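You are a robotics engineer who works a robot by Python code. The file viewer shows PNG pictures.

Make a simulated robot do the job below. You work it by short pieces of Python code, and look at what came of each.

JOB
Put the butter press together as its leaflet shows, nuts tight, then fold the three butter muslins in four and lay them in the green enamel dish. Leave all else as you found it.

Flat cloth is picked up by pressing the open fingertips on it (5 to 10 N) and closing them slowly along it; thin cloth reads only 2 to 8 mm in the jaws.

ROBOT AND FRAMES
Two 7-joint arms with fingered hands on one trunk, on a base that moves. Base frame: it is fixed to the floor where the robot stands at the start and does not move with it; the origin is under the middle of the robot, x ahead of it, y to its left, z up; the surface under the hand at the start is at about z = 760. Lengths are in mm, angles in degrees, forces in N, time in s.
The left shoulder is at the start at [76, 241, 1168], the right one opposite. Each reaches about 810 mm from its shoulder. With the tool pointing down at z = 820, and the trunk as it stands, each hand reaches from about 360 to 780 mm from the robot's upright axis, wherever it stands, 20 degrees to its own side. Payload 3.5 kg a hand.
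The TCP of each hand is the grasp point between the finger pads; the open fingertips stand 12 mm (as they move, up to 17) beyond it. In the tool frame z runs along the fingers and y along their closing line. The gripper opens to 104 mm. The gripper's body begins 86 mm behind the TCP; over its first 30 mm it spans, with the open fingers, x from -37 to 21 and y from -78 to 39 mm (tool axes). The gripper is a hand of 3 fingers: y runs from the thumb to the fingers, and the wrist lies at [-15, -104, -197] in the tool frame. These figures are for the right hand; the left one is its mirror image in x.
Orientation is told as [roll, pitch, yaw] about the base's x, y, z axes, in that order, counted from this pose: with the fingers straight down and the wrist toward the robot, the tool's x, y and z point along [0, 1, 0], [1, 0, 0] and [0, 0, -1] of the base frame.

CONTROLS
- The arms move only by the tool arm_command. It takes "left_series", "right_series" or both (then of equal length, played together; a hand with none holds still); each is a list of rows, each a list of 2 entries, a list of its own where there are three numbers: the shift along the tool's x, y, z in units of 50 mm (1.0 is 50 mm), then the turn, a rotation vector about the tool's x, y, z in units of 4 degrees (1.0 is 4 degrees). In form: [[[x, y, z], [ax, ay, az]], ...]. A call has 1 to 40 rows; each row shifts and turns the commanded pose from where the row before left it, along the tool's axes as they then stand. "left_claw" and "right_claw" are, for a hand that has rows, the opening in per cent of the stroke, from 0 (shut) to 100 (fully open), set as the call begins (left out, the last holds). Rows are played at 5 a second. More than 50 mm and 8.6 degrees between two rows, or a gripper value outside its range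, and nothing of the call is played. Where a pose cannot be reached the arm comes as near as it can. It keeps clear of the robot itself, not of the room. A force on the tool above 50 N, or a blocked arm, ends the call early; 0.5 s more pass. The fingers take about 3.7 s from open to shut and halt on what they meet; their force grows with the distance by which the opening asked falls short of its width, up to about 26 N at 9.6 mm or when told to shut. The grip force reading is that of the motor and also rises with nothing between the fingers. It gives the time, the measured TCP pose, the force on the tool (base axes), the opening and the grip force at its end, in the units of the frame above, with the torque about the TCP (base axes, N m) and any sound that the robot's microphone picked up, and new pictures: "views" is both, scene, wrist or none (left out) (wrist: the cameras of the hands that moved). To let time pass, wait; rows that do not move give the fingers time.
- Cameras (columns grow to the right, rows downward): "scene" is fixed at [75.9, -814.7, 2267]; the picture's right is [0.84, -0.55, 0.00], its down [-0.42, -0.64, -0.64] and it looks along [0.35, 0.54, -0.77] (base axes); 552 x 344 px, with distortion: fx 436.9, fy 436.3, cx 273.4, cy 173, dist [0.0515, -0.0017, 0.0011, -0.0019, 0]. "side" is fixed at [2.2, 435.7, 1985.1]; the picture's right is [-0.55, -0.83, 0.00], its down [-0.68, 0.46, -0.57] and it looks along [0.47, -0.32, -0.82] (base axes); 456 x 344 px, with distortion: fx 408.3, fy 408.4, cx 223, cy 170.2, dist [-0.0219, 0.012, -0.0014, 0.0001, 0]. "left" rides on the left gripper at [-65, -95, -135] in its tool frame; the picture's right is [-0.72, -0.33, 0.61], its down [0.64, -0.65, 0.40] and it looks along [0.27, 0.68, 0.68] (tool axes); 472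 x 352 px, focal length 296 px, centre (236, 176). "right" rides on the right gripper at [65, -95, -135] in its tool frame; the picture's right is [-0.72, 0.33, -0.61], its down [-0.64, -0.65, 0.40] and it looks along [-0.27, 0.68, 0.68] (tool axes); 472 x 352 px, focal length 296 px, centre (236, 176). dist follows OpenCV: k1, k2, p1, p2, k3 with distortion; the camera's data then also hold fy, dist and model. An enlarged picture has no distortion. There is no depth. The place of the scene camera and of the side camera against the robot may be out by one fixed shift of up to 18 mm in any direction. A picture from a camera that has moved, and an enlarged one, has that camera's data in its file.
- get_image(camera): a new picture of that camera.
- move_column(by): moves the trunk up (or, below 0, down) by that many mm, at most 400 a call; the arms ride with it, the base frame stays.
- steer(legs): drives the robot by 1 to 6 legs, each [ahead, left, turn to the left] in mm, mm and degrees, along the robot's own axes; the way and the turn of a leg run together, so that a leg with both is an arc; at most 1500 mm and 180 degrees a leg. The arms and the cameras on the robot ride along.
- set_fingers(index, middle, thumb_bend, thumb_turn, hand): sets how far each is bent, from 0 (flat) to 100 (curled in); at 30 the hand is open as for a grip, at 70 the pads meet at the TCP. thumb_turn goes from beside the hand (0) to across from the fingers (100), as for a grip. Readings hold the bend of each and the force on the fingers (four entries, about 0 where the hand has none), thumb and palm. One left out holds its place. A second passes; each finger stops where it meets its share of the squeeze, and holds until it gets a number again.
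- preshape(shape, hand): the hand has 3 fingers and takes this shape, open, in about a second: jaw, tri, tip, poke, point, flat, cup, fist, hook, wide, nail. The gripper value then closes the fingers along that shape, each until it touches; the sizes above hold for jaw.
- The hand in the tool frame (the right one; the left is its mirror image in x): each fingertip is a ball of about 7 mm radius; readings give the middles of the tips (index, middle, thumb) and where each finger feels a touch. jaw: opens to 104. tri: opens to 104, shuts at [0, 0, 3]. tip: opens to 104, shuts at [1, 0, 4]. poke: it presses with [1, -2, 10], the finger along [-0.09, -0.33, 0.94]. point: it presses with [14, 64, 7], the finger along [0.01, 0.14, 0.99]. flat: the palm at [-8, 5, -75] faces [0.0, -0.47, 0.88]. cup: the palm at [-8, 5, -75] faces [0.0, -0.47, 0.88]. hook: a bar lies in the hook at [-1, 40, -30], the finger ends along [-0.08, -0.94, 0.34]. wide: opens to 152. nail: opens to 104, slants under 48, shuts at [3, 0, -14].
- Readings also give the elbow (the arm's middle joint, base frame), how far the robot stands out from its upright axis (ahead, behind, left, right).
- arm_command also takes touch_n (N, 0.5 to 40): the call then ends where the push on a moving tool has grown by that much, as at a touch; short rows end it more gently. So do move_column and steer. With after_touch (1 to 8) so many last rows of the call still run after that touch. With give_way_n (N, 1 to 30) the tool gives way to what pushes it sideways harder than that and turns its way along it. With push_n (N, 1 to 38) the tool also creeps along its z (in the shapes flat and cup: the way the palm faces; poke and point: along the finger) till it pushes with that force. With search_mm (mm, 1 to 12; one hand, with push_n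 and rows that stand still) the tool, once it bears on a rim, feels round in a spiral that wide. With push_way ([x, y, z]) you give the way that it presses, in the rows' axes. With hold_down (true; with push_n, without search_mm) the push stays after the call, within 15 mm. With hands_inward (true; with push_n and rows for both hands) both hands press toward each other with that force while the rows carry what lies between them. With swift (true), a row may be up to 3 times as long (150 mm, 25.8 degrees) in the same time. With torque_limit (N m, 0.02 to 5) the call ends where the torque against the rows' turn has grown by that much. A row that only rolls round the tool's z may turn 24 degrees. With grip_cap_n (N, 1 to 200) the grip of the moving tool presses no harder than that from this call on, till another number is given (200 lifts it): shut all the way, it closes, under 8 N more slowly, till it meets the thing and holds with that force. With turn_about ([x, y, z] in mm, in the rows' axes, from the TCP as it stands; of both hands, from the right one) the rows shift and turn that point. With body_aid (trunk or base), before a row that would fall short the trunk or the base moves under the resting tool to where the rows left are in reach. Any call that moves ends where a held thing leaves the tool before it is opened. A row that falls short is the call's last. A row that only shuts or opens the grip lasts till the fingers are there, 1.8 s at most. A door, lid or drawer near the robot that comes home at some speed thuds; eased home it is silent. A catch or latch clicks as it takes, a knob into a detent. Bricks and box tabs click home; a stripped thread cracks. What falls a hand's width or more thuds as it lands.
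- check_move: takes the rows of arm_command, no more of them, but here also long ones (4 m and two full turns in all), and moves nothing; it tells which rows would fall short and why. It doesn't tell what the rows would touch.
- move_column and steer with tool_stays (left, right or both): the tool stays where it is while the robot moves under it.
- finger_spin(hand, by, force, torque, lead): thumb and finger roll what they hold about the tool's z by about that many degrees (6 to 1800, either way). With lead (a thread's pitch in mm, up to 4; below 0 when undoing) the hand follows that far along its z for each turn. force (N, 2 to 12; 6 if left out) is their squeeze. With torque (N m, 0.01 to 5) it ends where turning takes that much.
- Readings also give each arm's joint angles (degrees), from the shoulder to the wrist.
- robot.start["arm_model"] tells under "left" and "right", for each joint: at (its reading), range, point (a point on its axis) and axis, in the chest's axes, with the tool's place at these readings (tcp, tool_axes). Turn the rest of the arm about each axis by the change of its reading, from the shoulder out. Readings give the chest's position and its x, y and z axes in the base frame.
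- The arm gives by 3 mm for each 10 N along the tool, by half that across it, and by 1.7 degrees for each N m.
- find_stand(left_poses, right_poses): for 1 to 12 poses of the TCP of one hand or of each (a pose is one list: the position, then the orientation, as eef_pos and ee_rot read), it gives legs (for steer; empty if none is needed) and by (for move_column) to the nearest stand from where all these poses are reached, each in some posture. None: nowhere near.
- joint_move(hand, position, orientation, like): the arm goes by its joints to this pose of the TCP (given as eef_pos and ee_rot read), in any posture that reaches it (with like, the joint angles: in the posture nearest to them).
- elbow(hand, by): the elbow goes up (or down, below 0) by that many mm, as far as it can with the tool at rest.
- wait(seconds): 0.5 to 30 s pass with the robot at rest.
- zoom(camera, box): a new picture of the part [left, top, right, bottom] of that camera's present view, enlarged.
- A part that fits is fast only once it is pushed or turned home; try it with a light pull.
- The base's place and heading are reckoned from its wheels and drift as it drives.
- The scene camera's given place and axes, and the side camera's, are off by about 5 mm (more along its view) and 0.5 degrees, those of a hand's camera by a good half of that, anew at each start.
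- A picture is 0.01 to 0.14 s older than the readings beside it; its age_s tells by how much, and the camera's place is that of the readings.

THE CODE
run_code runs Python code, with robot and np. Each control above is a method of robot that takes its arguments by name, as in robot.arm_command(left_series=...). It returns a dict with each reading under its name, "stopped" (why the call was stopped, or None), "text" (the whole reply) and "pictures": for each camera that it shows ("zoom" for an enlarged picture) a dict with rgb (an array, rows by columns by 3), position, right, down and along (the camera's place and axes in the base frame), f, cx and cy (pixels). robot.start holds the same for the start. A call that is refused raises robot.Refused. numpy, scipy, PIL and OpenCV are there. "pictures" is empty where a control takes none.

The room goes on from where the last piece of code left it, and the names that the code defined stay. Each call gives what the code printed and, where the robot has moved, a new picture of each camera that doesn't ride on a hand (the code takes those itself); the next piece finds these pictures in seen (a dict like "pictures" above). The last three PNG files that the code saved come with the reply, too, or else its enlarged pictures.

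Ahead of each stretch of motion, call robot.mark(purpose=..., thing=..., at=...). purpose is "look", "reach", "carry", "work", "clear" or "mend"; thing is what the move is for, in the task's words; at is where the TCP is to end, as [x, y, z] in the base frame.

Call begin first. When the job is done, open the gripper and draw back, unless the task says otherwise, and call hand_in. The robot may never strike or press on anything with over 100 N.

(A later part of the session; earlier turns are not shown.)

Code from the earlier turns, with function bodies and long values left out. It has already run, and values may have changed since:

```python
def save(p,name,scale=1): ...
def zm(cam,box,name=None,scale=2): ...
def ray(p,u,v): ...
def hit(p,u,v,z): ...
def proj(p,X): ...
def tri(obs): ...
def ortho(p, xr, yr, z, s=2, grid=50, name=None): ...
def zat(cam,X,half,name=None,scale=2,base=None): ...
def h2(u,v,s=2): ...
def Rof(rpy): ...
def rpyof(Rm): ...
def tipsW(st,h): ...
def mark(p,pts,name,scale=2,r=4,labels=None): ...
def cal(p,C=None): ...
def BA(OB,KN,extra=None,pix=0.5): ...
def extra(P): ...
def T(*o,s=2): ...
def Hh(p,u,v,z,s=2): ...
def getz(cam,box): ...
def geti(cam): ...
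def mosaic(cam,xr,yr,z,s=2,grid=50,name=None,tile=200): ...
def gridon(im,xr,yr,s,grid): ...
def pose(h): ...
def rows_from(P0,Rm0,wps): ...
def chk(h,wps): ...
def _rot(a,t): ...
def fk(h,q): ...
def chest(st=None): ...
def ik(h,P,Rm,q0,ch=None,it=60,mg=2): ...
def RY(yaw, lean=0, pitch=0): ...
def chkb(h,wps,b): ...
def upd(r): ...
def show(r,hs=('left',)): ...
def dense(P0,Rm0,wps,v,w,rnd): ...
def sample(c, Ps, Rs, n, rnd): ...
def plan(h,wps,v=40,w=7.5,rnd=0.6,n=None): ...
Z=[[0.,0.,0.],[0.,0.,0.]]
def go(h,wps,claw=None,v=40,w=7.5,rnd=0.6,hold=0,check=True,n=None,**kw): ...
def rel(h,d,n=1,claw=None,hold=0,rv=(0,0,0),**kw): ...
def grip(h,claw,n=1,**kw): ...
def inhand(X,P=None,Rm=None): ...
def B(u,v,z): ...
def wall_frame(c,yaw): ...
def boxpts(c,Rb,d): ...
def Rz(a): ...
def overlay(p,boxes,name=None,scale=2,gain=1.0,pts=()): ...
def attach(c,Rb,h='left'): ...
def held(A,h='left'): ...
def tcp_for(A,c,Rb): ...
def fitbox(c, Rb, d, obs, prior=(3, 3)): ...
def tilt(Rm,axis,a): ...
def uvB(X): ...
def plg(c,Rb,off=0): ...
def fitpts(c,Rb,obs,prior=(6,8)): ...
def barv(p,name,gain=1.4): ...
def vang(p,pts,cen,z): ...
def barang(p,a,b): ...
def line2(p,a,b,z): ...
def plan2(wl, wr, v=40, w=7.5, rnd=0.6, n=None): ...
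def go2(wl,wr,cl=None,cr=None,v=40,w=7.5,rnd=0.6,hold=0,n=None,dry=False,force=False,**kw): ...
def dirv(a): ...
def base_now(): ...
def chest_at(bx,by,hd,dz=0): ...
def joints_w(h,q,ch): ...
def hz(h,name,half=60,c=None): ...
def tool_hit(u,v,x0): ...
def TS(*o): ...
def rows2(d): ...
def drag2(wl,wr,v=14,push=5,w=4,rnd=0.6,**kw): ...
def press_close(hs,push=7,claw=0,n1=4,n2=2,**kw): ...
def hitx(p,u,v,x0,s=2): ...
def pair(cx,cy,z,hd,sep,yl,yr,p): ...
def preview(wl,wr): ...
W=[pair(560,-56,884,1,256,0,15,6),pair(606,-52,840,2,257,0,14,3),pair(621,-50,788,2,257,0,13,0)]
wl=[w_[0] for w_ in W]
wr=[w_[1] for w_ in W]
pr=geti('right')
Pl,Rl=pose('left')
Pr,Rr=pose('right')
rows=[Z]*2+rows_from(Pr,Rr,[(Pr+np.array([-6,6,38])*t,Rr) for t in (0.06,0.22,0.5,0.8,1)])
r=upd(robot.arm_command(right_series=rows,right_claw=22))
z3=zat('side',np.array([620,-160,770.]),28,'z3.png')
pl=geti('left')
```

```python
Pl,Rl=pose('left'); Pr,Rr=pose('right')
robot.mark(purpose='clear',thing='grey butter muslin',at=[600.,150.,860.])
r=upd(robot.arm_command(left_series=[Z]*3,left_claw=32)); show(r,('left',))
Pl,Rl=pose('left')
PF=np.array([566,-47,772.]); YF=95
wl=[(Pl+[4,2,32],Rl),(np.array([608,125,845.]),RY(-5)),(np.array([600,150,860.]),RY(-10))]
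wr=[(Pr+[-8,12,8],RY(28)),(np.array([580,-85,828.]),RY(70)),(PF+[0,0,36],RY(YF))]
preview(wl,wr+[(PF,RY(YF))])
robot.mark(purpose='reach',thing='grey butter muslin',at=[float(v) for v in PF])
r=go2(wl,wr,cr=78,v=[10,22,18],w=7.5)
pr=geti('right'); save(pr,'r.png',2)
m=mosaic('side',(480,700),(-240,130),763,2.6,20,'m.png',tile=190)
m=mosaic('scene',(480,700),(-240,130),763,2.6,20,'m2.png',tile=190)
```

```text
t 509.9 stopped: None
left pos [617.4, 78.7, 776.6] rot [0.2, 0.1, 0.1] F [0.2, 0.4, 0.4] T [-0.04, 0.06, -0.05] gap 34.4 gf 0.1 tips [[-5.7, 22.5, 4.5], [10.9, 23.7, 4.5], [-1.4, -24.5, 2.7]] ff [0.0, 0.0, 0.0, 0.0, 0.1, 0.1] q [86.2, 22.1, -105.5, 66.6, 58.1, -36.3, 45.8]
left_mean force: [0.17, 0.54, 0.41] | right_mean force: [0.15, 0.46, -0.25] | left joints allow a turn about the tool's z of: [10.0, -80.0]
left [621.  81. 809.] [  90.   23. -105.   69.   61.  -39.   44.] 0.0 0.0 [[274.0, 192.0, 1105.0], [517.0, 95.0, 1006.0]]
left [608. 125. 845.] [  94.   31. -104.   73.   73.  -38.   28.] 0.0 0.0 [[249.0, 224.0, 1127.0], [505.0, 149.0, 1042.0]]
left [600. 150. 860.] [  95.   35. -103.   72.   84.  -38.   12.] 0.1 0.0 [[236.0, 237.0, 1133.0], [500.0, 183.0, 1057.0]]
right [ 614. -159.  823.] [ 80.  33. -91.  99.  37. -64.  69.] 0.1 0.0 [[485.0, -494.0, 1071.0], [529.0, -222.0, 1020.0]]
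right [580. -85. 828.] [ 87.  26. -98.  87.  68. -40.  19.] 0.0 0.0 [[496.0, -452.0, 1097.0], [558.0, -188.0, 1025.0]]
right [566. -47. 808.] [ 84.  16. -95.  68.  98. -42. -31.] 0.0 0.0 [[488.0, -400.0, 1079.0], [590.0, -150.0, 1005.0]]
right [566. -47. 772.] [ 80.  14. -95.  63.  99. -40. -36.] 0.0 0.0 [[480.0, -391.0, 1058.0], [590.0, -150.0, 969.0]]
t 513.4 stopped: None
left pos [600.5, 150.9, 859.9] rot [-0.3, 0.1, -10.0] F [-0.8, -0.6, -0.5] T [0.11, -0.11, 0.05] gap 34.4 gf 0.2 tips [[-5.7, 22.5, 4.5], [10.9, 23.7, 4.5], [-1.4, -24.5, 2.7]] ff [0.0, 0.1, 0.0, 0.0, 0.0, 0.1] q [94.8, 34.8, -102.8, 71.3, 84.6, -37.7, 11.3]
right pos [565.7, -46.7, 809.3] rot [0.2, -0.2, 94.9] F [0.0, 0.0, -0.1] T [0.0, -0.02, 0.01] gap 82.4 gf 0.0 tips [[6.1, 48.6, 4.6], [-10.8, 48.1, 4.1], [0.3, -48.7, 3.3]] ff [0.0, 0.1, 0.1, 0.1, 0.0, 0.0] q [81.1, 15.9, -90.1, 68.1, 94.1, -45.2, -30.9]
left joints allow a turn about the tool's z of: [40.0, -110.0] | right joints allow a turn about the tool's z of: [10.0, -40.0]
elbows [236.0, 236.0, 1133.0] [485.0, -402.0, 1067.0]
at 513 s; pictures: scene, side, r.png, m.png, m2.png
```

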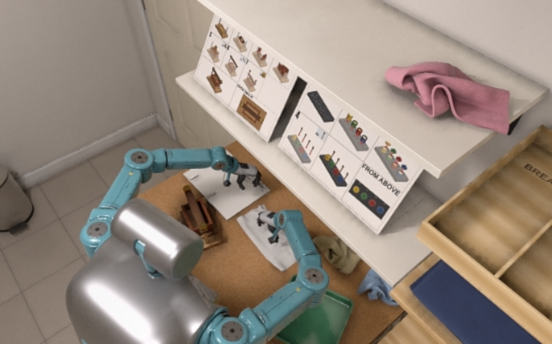

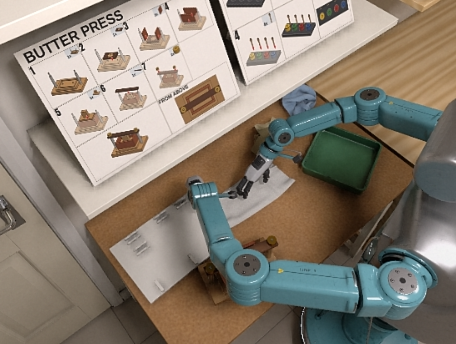

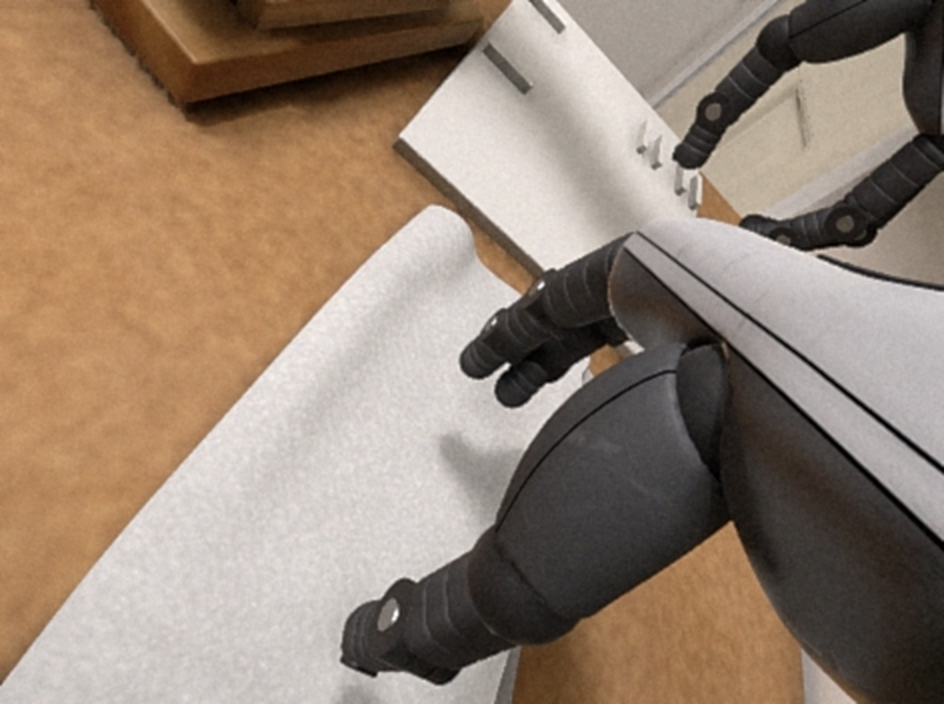

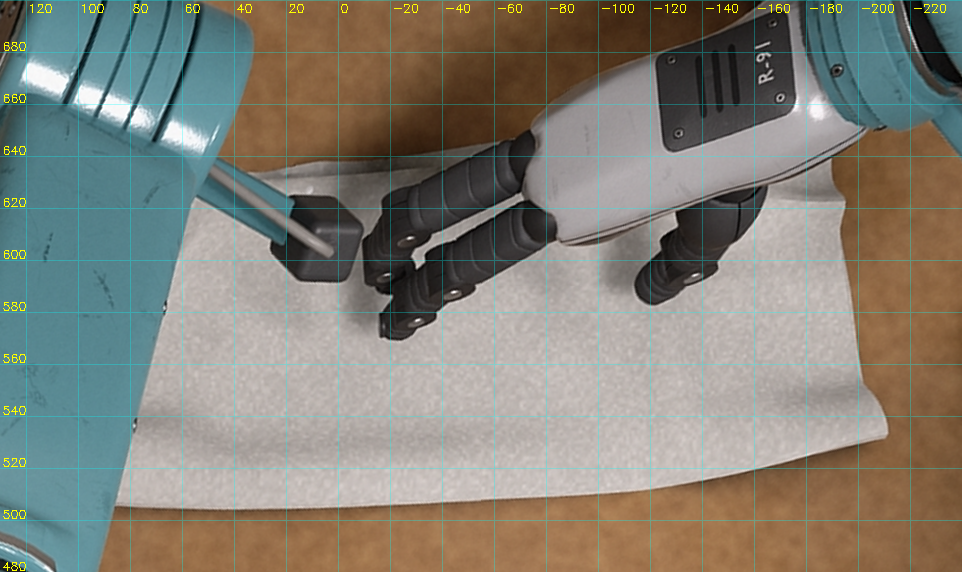

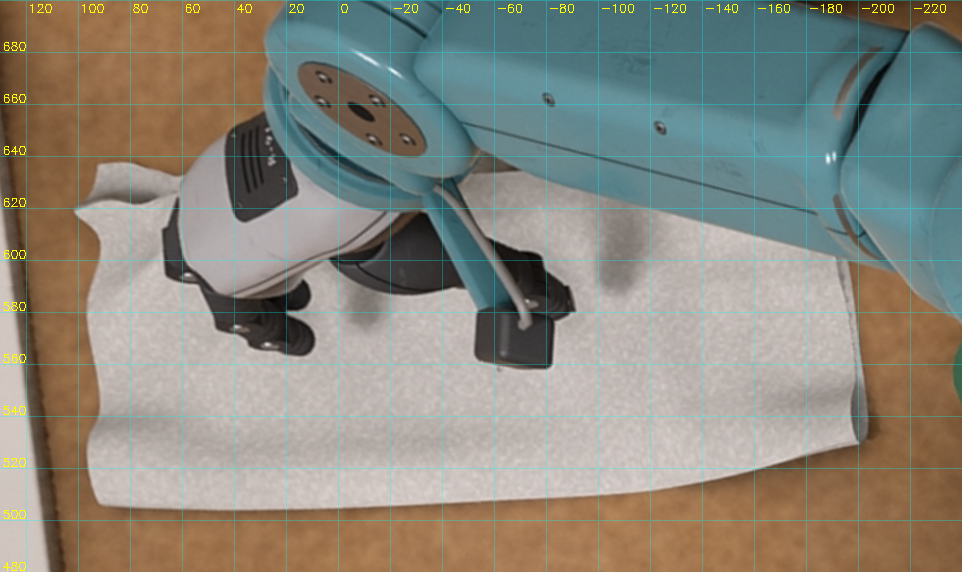

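```python
zl=hz('left','zl.png',50,c=[622,85,770])
z2=zat('scene',np.array([622,75,770.]),14,'z2.png'); z2['cam']='scene'
zr=hz('right','zr.png',40,c=[610,92,770])
```

```text
at 513 s; pictures: zl.png, z2.png, zr.png
```

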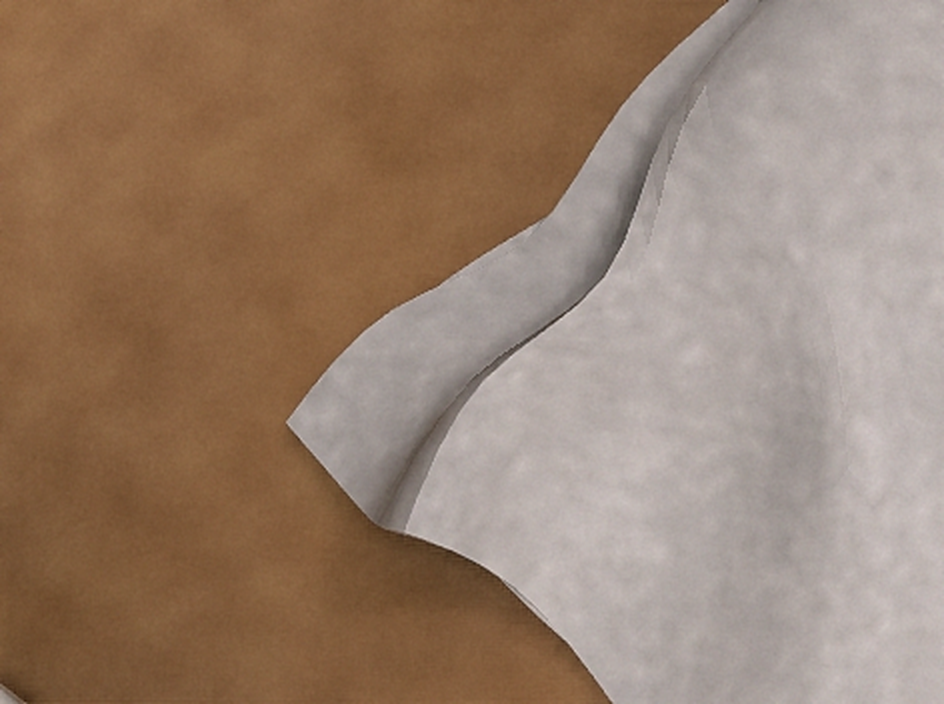

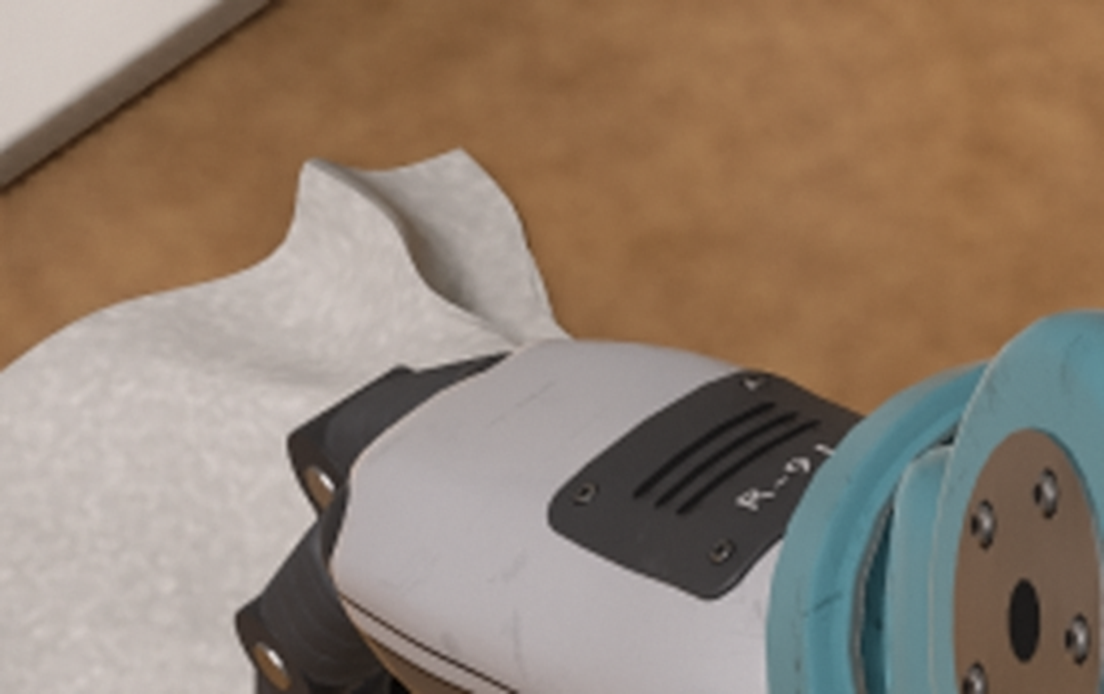

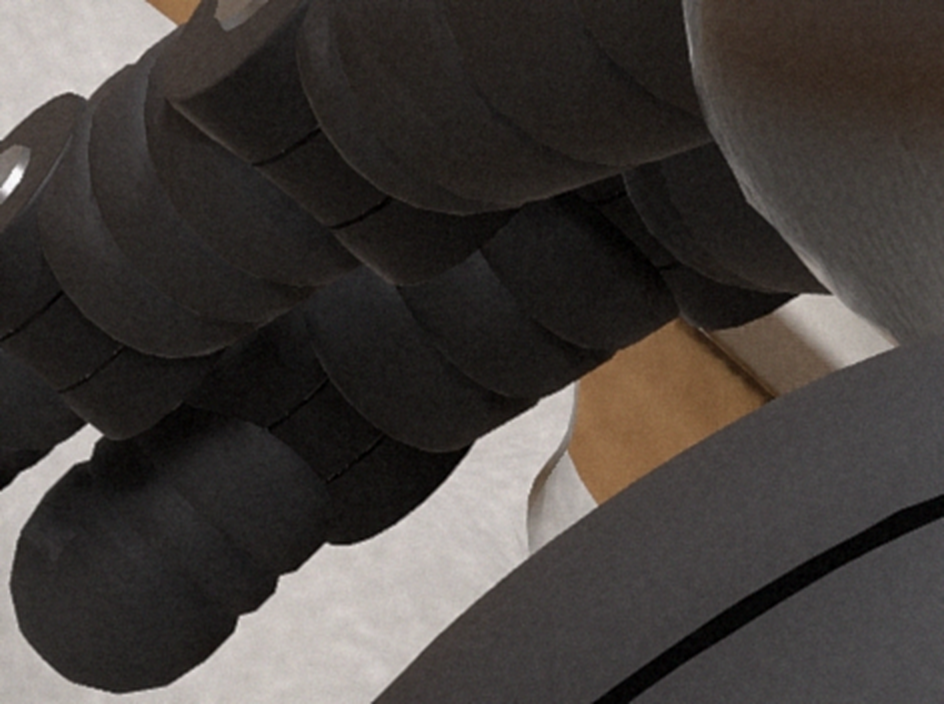

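```python
r=go('right',[(PF+[0,0,8],RY(YF))],v=12,rnd=0.5)
r=press_close(('right',),push=6,n1=4,n2=4)
pr=geti('right'); save(pr,'r.png',2)
m=mosaic('side',(480,700),(-240,130),763,2.6,20,'m.png',tile=190)
m=mosaic('scene',(480,700),(-240,130),763,2.6,20,'m2.png',tile=190)
```

```text
t 514.7 stopped: None
right pos [566.5, -47.3, 779.5] rot [-0.2, 0.1, 94.8] F [0.1, -0.2, 0.0] T [0.01, 0.01, 0.01] gap 82.4 gf 0.1 tips [[6.1, 48.6, 4.6], [-10.8, 48.1, 4.1], [0.3, -48.7, 3.3]] ff [0.0, 0.0, 0.0, 0.1, 0.0, 0.0] q [78.9, 14.4, -91.7, 64.4, 94.7, -42.5, -33.9]
right joints allow a turn about the tool's z of: [10.0, -30.0]
t 515.8 stopped: None
right pos [566.8, -46.8, 771.9] rot [-0.4, -0.2, 94.8] F [-0.2, -0.7, 5.0] T [0.09, 0.0, 0.06] gap 82.1 gf 0.0 tips [[6.1, 48.6, 4.6], [-11.5, 47.3, 3.0], [0.3, -48.7, 3.3]] ff [0.0, 0.0, 0.1, 0.0, 0.0, 0.0] q [77.8, 13.9, -91.3, 63.0, 94.7, -42.0, -35.3]
left_mean force: [-0.8, -0.39, -0.41] | right_mean force: [0.05, 0.2, 1.17] | right joints allow a turn about the tool's z of: [10.0, -30.0]
t 520.8 stopped: None
right pos [567.0, -46.9, 773.3] rot [-0.4, 0.0, 94.8] F [0.1, -1.2, 6.2] T [-0.09, -0.01, 0.0] gap 0.0 gf 25.8 tips [[6.3, 3.8, 3.8], [-11.8, 1.4, 3.7], [1.1, -12.9, 4.3]] ff [0.0, 0.0, 0.0, 0.1, 0.0, 0.0] q [78.0, 13.8, -91.4, 63.1, 94.5, -42.3, -34.9]
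left_mean force: [-0.76, -0.49, -0.45] | right_mean force: [0.29, -1.37, 5.99] | right joints allow a turn about the tool's z of: [10.0, -30.0]
at 521 s; pictures: scene, side, r.png, m.png, m2.png
```

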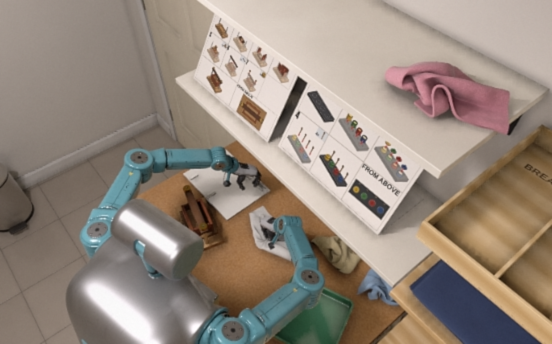

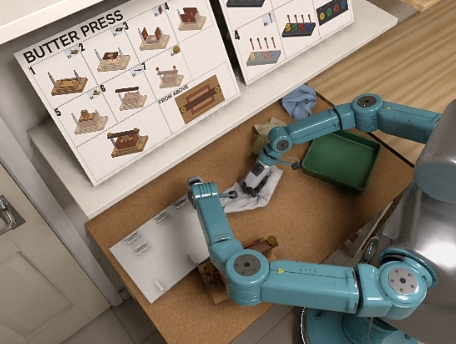

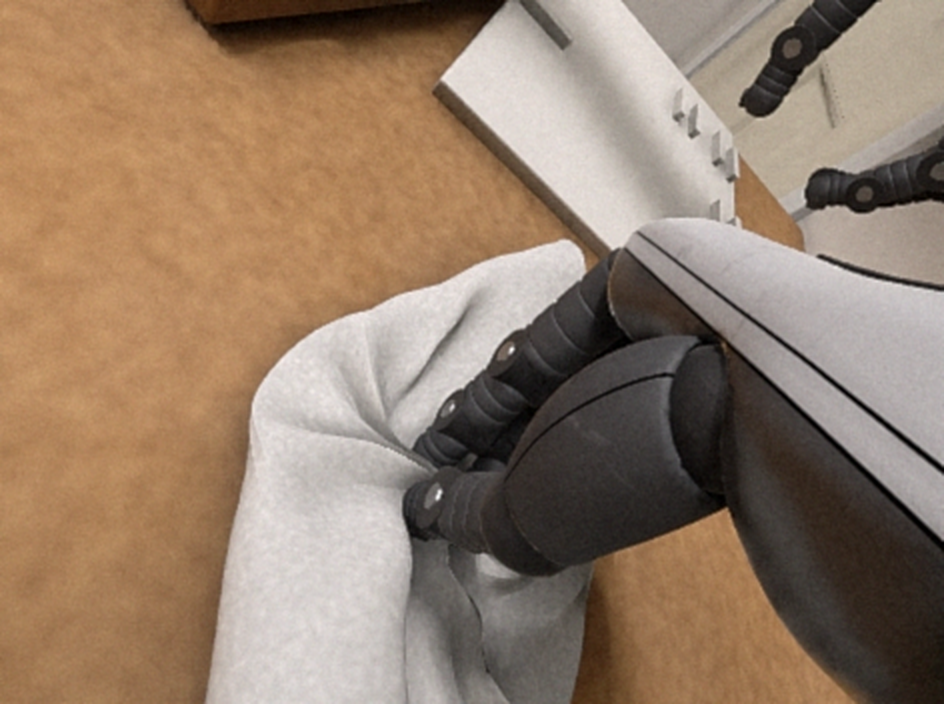

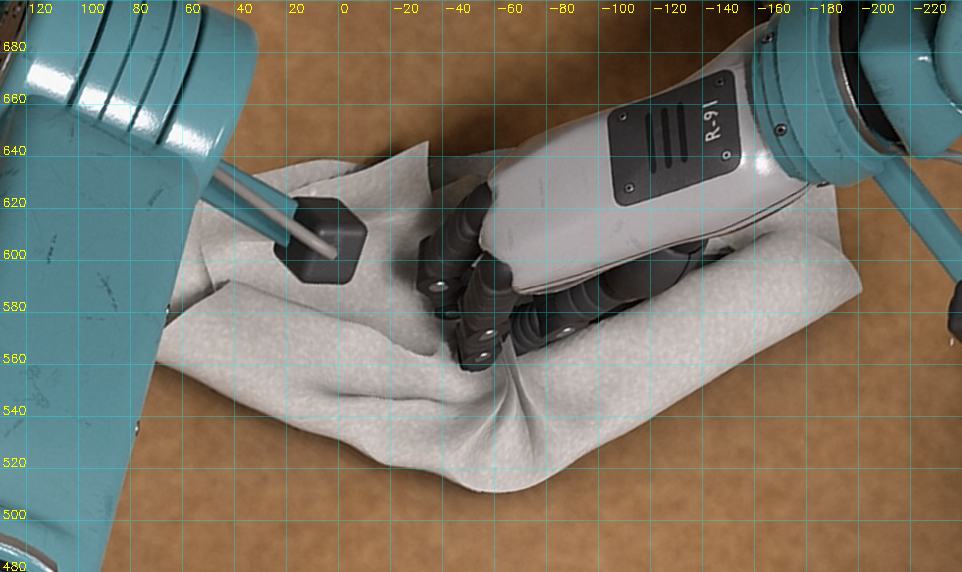

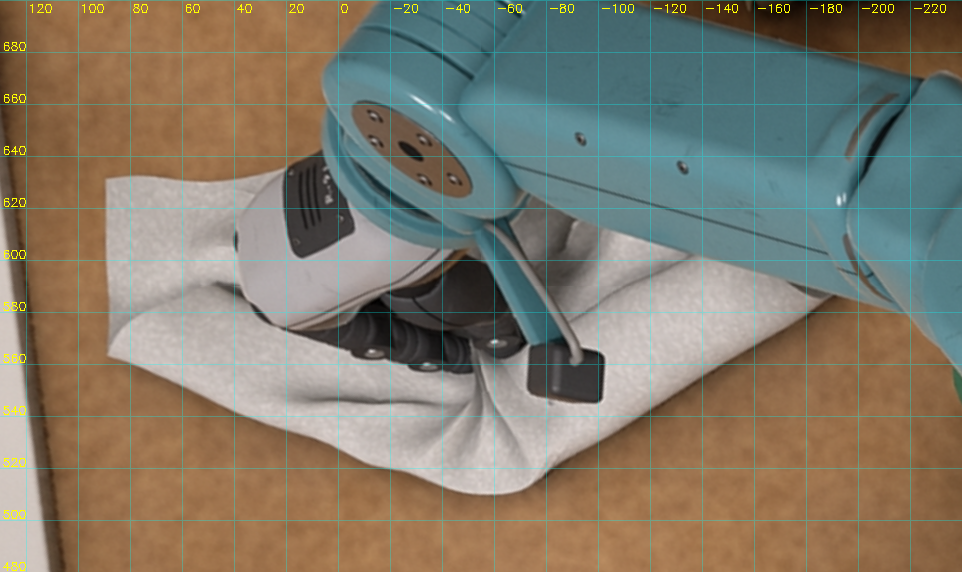

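```python
robot.mark(purpose='mend',thing='grey butter muslin',at=[567.,-47.,773.])
r=upd(robot.arm_command(right_series=[Z]*10,right_claw=84,push_n=5)); show(r,('right',))
pr=geti('right'); save(pr,'r.png',2)
m=mosaic('side',(480,700),(-240,130),763,2.6,20,'m.png',tile=190)
m=mosaic('scene',(480,700),(-240,130),763,2.6,20,'m2.png',tile=190)
```

```text
t 523.6 stopped: None
right pos [566.6, -45.8, 771.9] rot [-0.3, -0.2, 94.8] F [-0.4, 1.0, 5.1] T [0.04, -0.05, 0.01] gap 87.1 gf 1.0 tips [[6.4, 48.2, 4.5], [-11.2, 52.5, 4.6], [0.4, -48.4, 4.2]] ff [0.0, 0.1, 0.0, 0.0, 0.0, 0.0] q [77.8, 13.7, -91.2, 62.9, 94.6, -42.1, -35.3]
left_mean force: [0.09, -0.31, -0.48] | right_mean force: [-0.29, 0.09, 4.55] | right joints allow a turn about the tool's z of: [10.0, -30.0]
at 524 s; pictures: scene, side, r.png, m.png, m2.png
```

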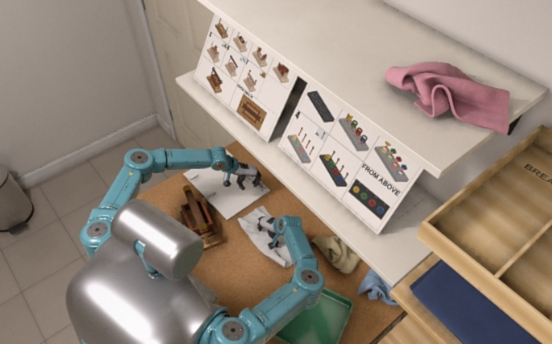

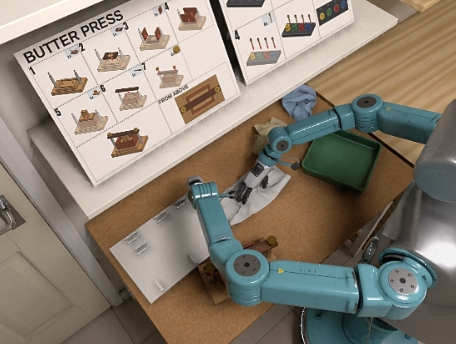

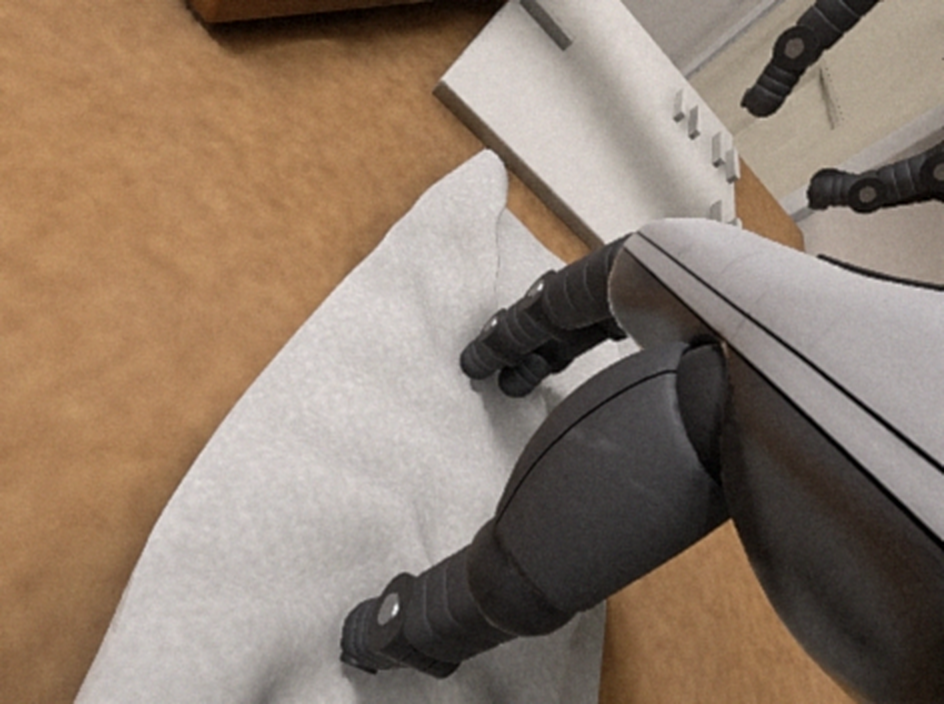

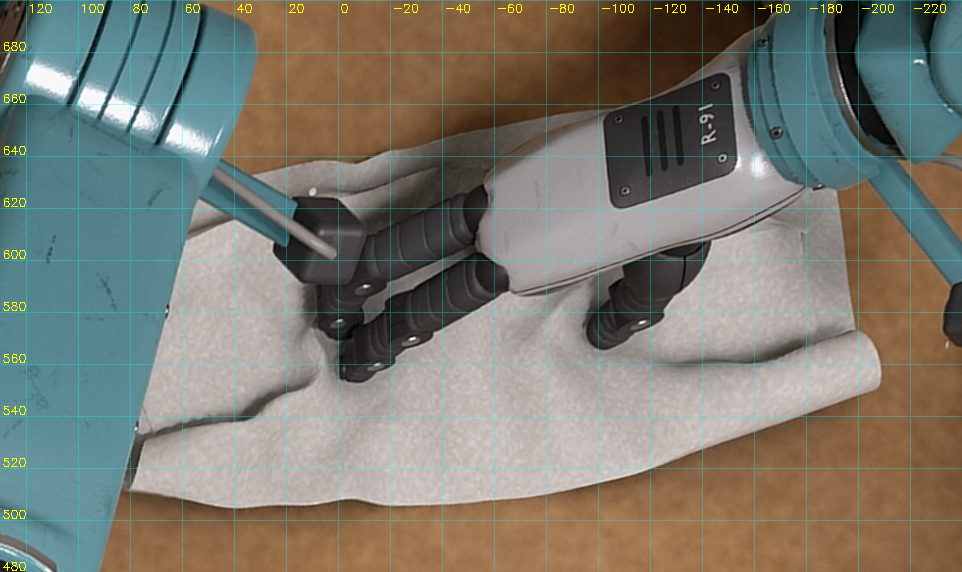

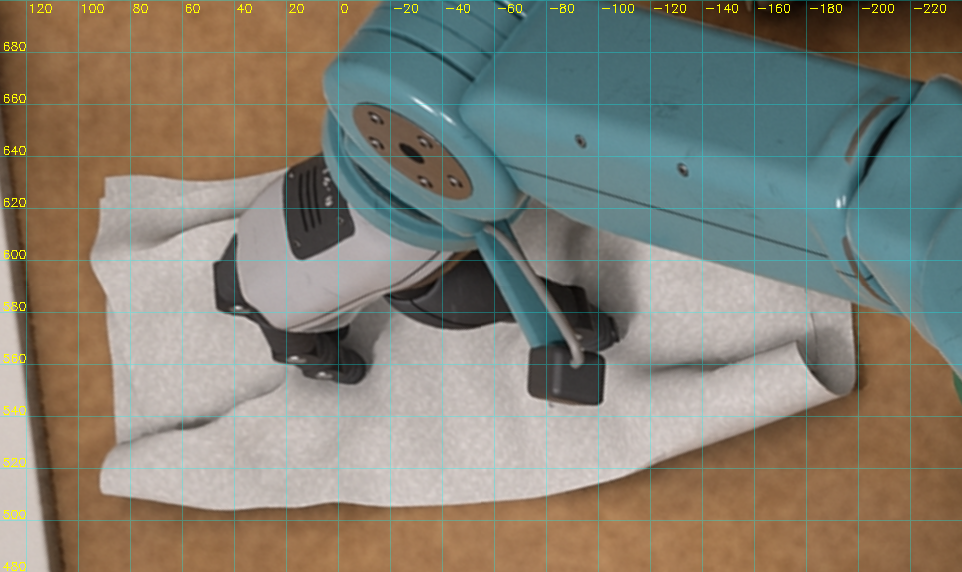

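```python
Pr,Rr=pose('right')
PA=np.array([519,-46.5,772.]); YA=93
robot.mark(purpose='reach',thing='grey butter muslin',at=[float(v) for v in PA])
r=go('right',[(Pr+[-6,0,22],Rr),(PA+[6,0,26],RY(YA)),(PA+[0,0,8],RY(YA))],claw=76,v=11,rnd=0.6)
r=upd(robot.arm_command(right_series=[Z]*4,push_n=6)); show(r,('right',))
zr=hz('right','zr0.png',130)
r=upd(robot.arm_command(right_series=[Z]*4,right_claw=0,push_n=6)); show(r,('right',))
pr=geti('right'); save(pr,'r.png',2)
m=mosaic('side',(440,680),(-240,130),763,2.6,20,'m.png',tile=190)
m=mosaic('scene',(440,680),(-240,130),763,2.6,20,'m2.png',tile=190)
```

```text
t 524.9 stopped: stopped in row 5 (right hand): the held thing left the tool; the commanded pose is now the measured one
right pos [546.3, -47.7, 792.2] rot [-0.3, 0.1, 94.3] F [0.2, 0.4, 0.3] T [-0.08, -0.01, 0.03] gap 67.0 gf 0.2 tips [[6.4, 42.4, 4.9], [-10.3, 40.6, 4.1], [0.2, -41.3, 2.7]] ff [0.0, 0.1, 0.0, 0.1, 0.0, 0.0] q [80.4, 16.8, -93.1, 72.8, 89.3, -41.7, -24.4]
right joints allow a turn about the tool's z of: [150.0, -40.0] | stopped in row 5 (right hand): the held thing left the tool; the commanded pose is now the measured one
t 526.3 stopped: None
right pos [546.7, -48.0, 781.8] rot [-0.3, 0.0, 94.3] F [-0.8, 0.4, 0.6] T [-0.09, -0.13, -0.05] gap 78.8 gf 0.1 tips [[6.3, 46.8, 3.7], [-11.6, 46.2, 3.7], [0.1, -46.6, 3.0]] ff [0.0, 0.1, 0.1, 0.0, 0.0, 0.1] q [79.2, 16.4, -93.0, 71.4, 89.3, -41.1, -25.8]
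left_mean force: [0.29, -0.07, -0.35] | right_mean force: [-0.31, 0.3, 0.23] | right joints allow a turn about the tool's z of: [10.0, -40.0]
t 530.5 stopped: None
right pos [546.7, -47.6, 773.9] rot [-0.3, 0.1, 94.3] F [0.6, -0.5, 5.2] T [-0.17, 0.04, 0.06] gap 0.0 gf 26.2 tips [[5.9, 0.0, 3.3], [-12.9, -1.4, 2.0], [-1.1, -8.0, 3.7]] ff [0.1, 0.1, 0.0, 0.1, 0.0, 0.0] q [78.2, 15.8, -92.8, 70.1, 89.2, -40.7, -26.8]
left_mean force: [0.28, -0.03, -0.36] | right_mean force: [0.39, -1.32, 6.62] | right joints allow a turn about the tool's z of: [10.0, -40.0]
at 531 s; pictures: scene, side, r.png, m.png, m2.png
```

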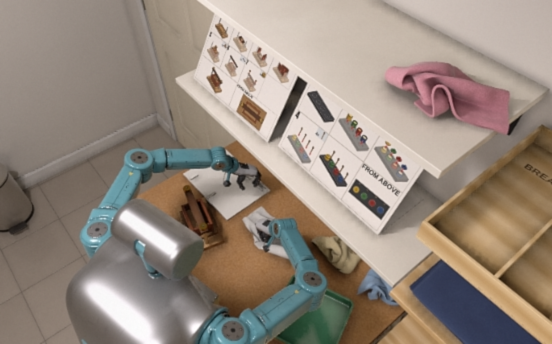

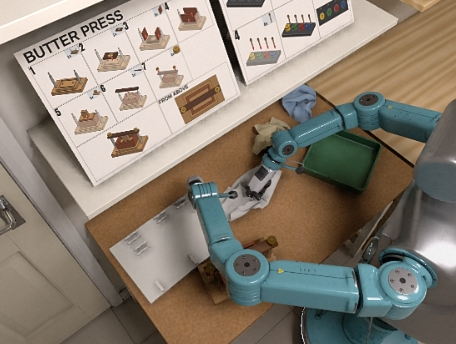

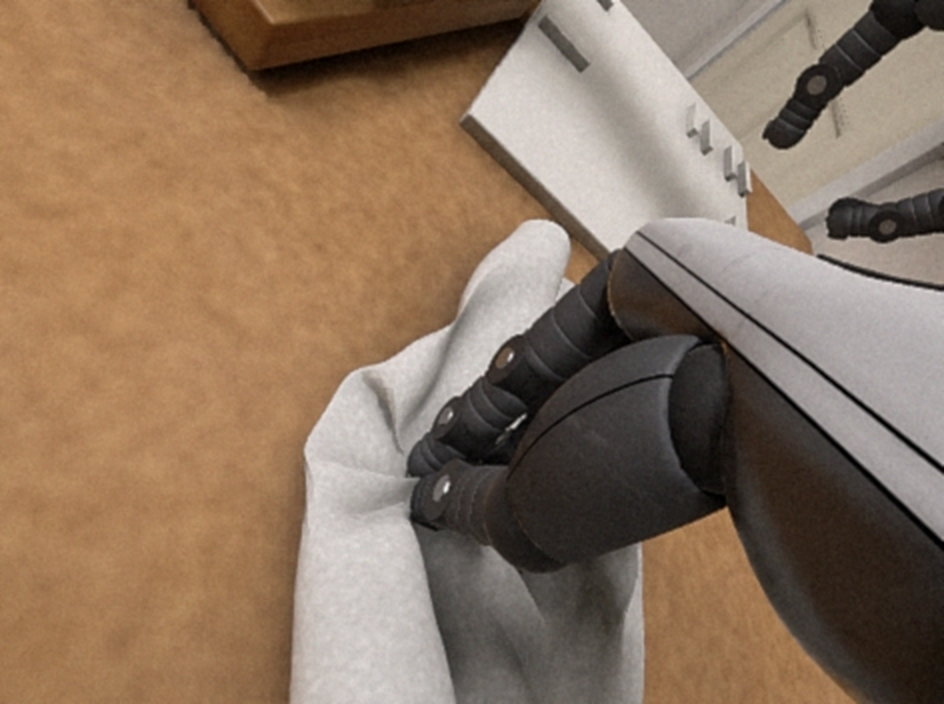

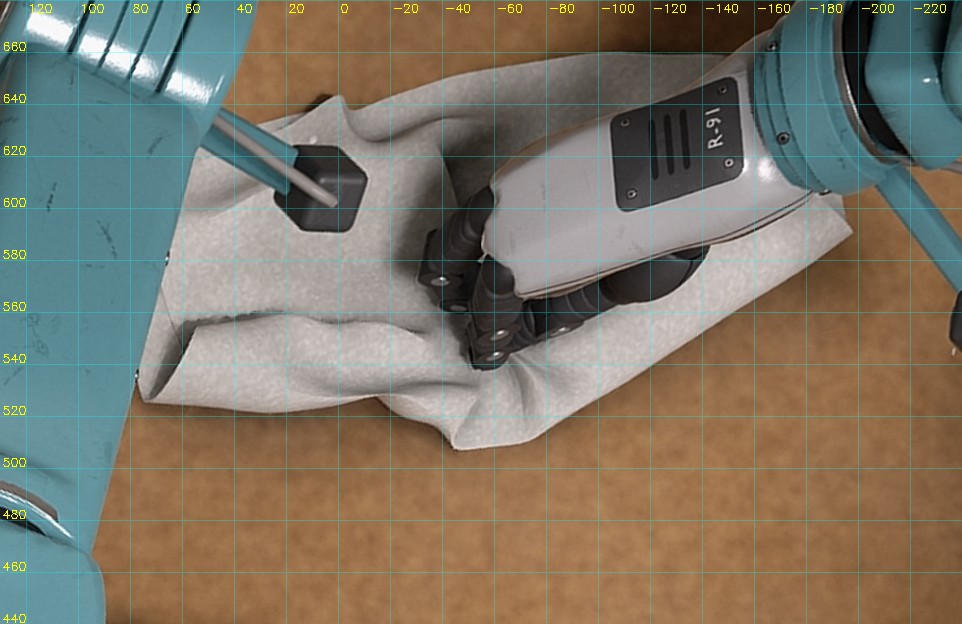

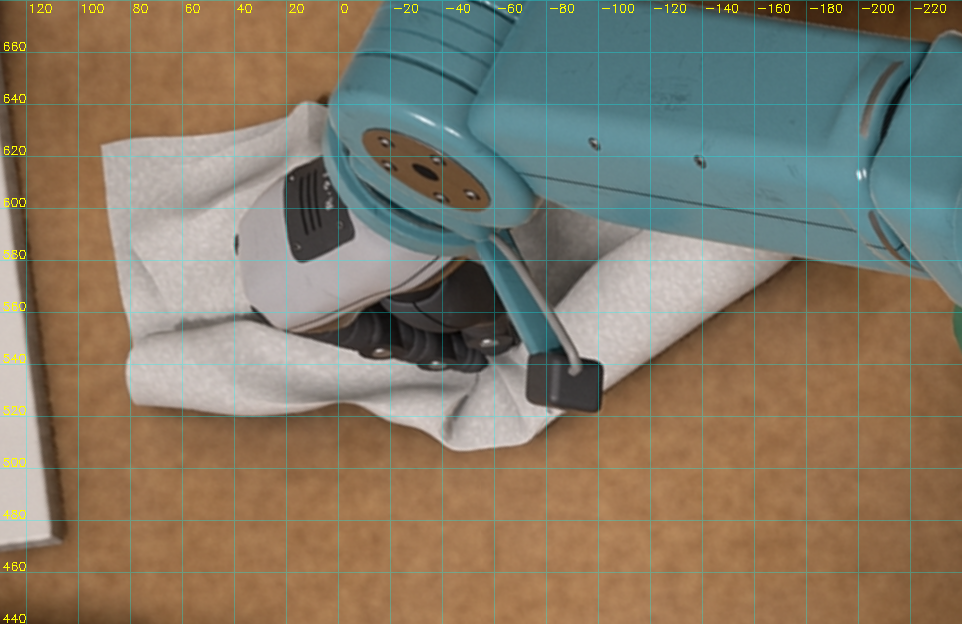

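```python
def ok(r):
    if r is None or r['stopped']: raise RuntimeError('halt: '+str(None if r is None else r['stopped']))
    return r
robot.mark(purpose='mend',thing='grey butter muslin',at=[547.,-47.,773.])
r=upd(robot.arm_command(right_series=[Z]*10,right_claw=80,push_n=4)); show(r,('right',))
pr=geti('right'); save(pr,'r.png',2)
m=mosaic('side',(440,680),(-240,130),763,2.6,20,'m.png',tile=190)
m=mosaic('scene',(440,680),(-240,130),763,2.6,20,'m2.png',tile=190)
```

```text
t 533.7 stopped: None
right pos [546.3, -47.1, 771.8] rot [-0.4, -0.1, 94.3] F [-0.1, 1.2, 2.3] T [0.1, 0.01, 0.05] gap 76.7 gf 0.7 tips [[6.4, 45.5, 4.2], [-10.9, 47.8, 3.1], [0.0, -45.8, 3.6]] ff [0.0, 0.0, 0.0, 0.1, 0.1, 0.1] q [77.8, 15.7, -92.8, 69.9, 89.1, -40.4, -27.1]
left_mean force: [0.05, -0.22, -0.36] | right_mean force: [-0.05, 0.74, 3.37] | right joints allow a turn about the tool's z of: [10.0, -40.0]
at 534 s; pictures: scene, side, r.png, m.png, m2.png
```

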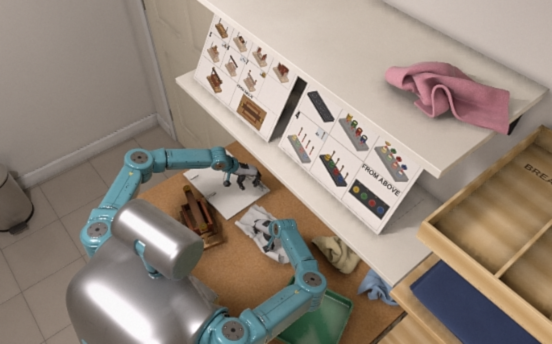

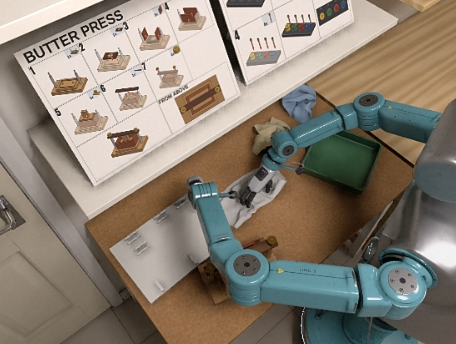

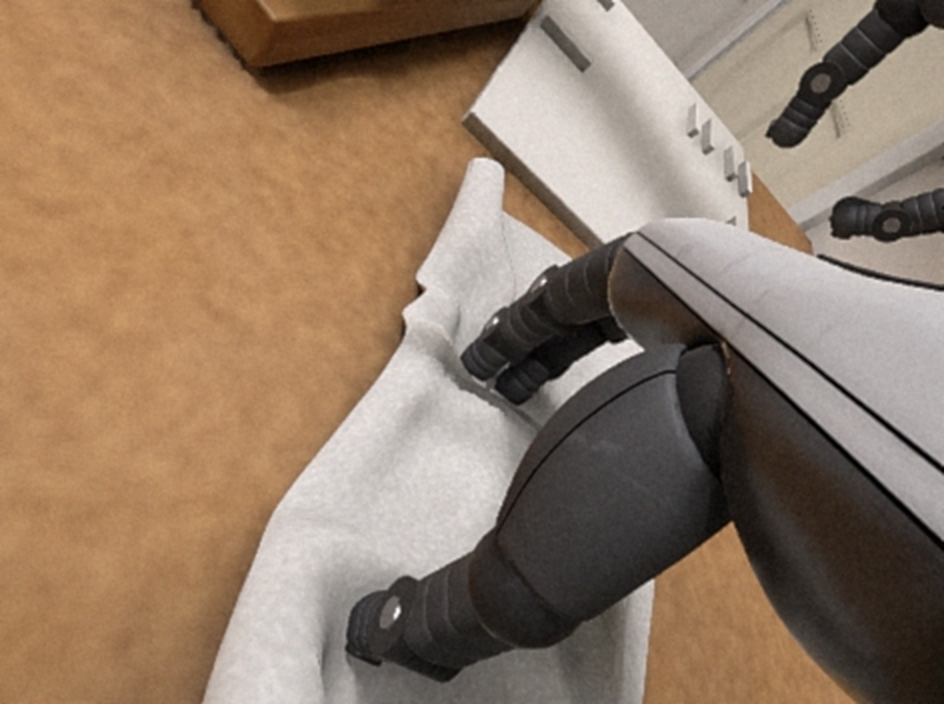

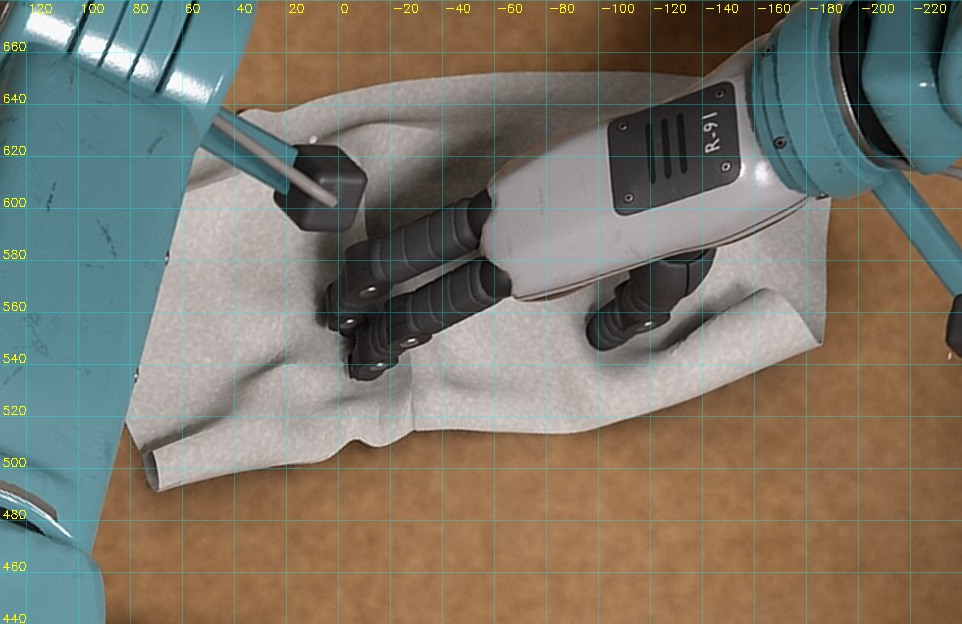

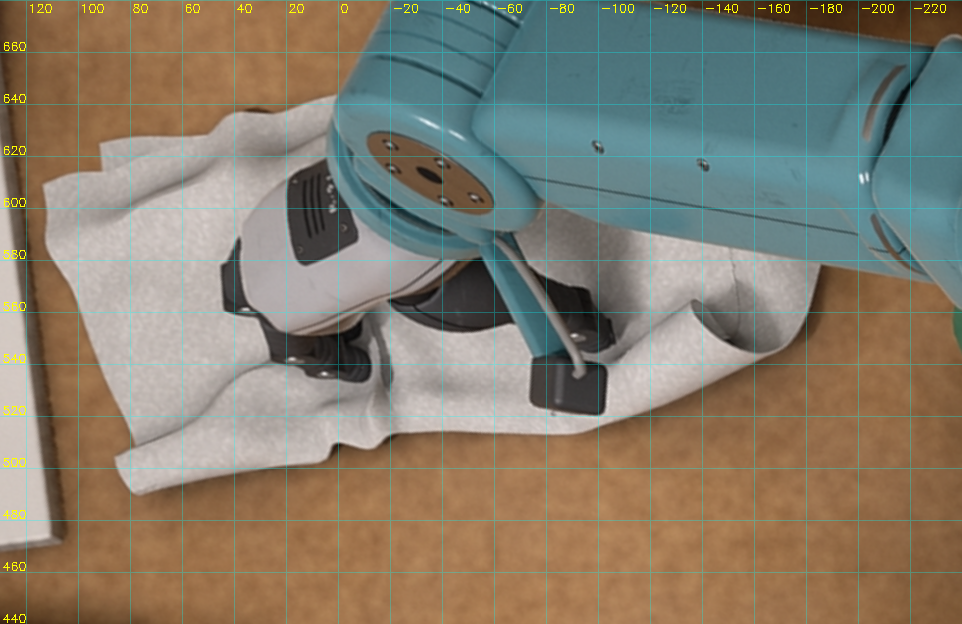

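```python
Pr,Rr=pose('right')
robot.mark(purpose='mend',thing='grey butter muslin',at=[548.,-74.,772.])
a,S=plan2(None,[(Pr+[2,-27,0],Rr)],6,4,0.5)
r=upd(robot.arm_command(**a,right_claw=90,push_n=4)); show(r,('right',))
pr=geti('right'); save(pr,'r.png',2)
m=mosaic('side',(440,680),(-240,130),763,2.6,20,'m.png',tile=190)
m=mosaic('scene',(440,680),(-240,130),763,2.6,20,'m2.png',tile=190)
```

```text
t 536.0 stopped: None
right pos [548.2, -73.7, 771.8] rot [-0.4, -0.3, 94.3] F [-0.7, 2.1, 3.3] T [0.01, -0.13, -0.04] gap 92.9 gf 0.1 tips [[5.2, 53.9, 4.2], [-10.8, 52.3, 4.0], [0.3, -54.8, 3.0]] ff [0.1, 0.0, 0.0, 0.0, 0.1, 0.0] q [77.4, 21.0, -92.5, 75.3, 88.3, -40.1, -26.9]
right joints allow a turn about the tool's z of: [160.0, -50.0]
at 536 s; pictures: scene, side, r.png, m.png, m2.png
```

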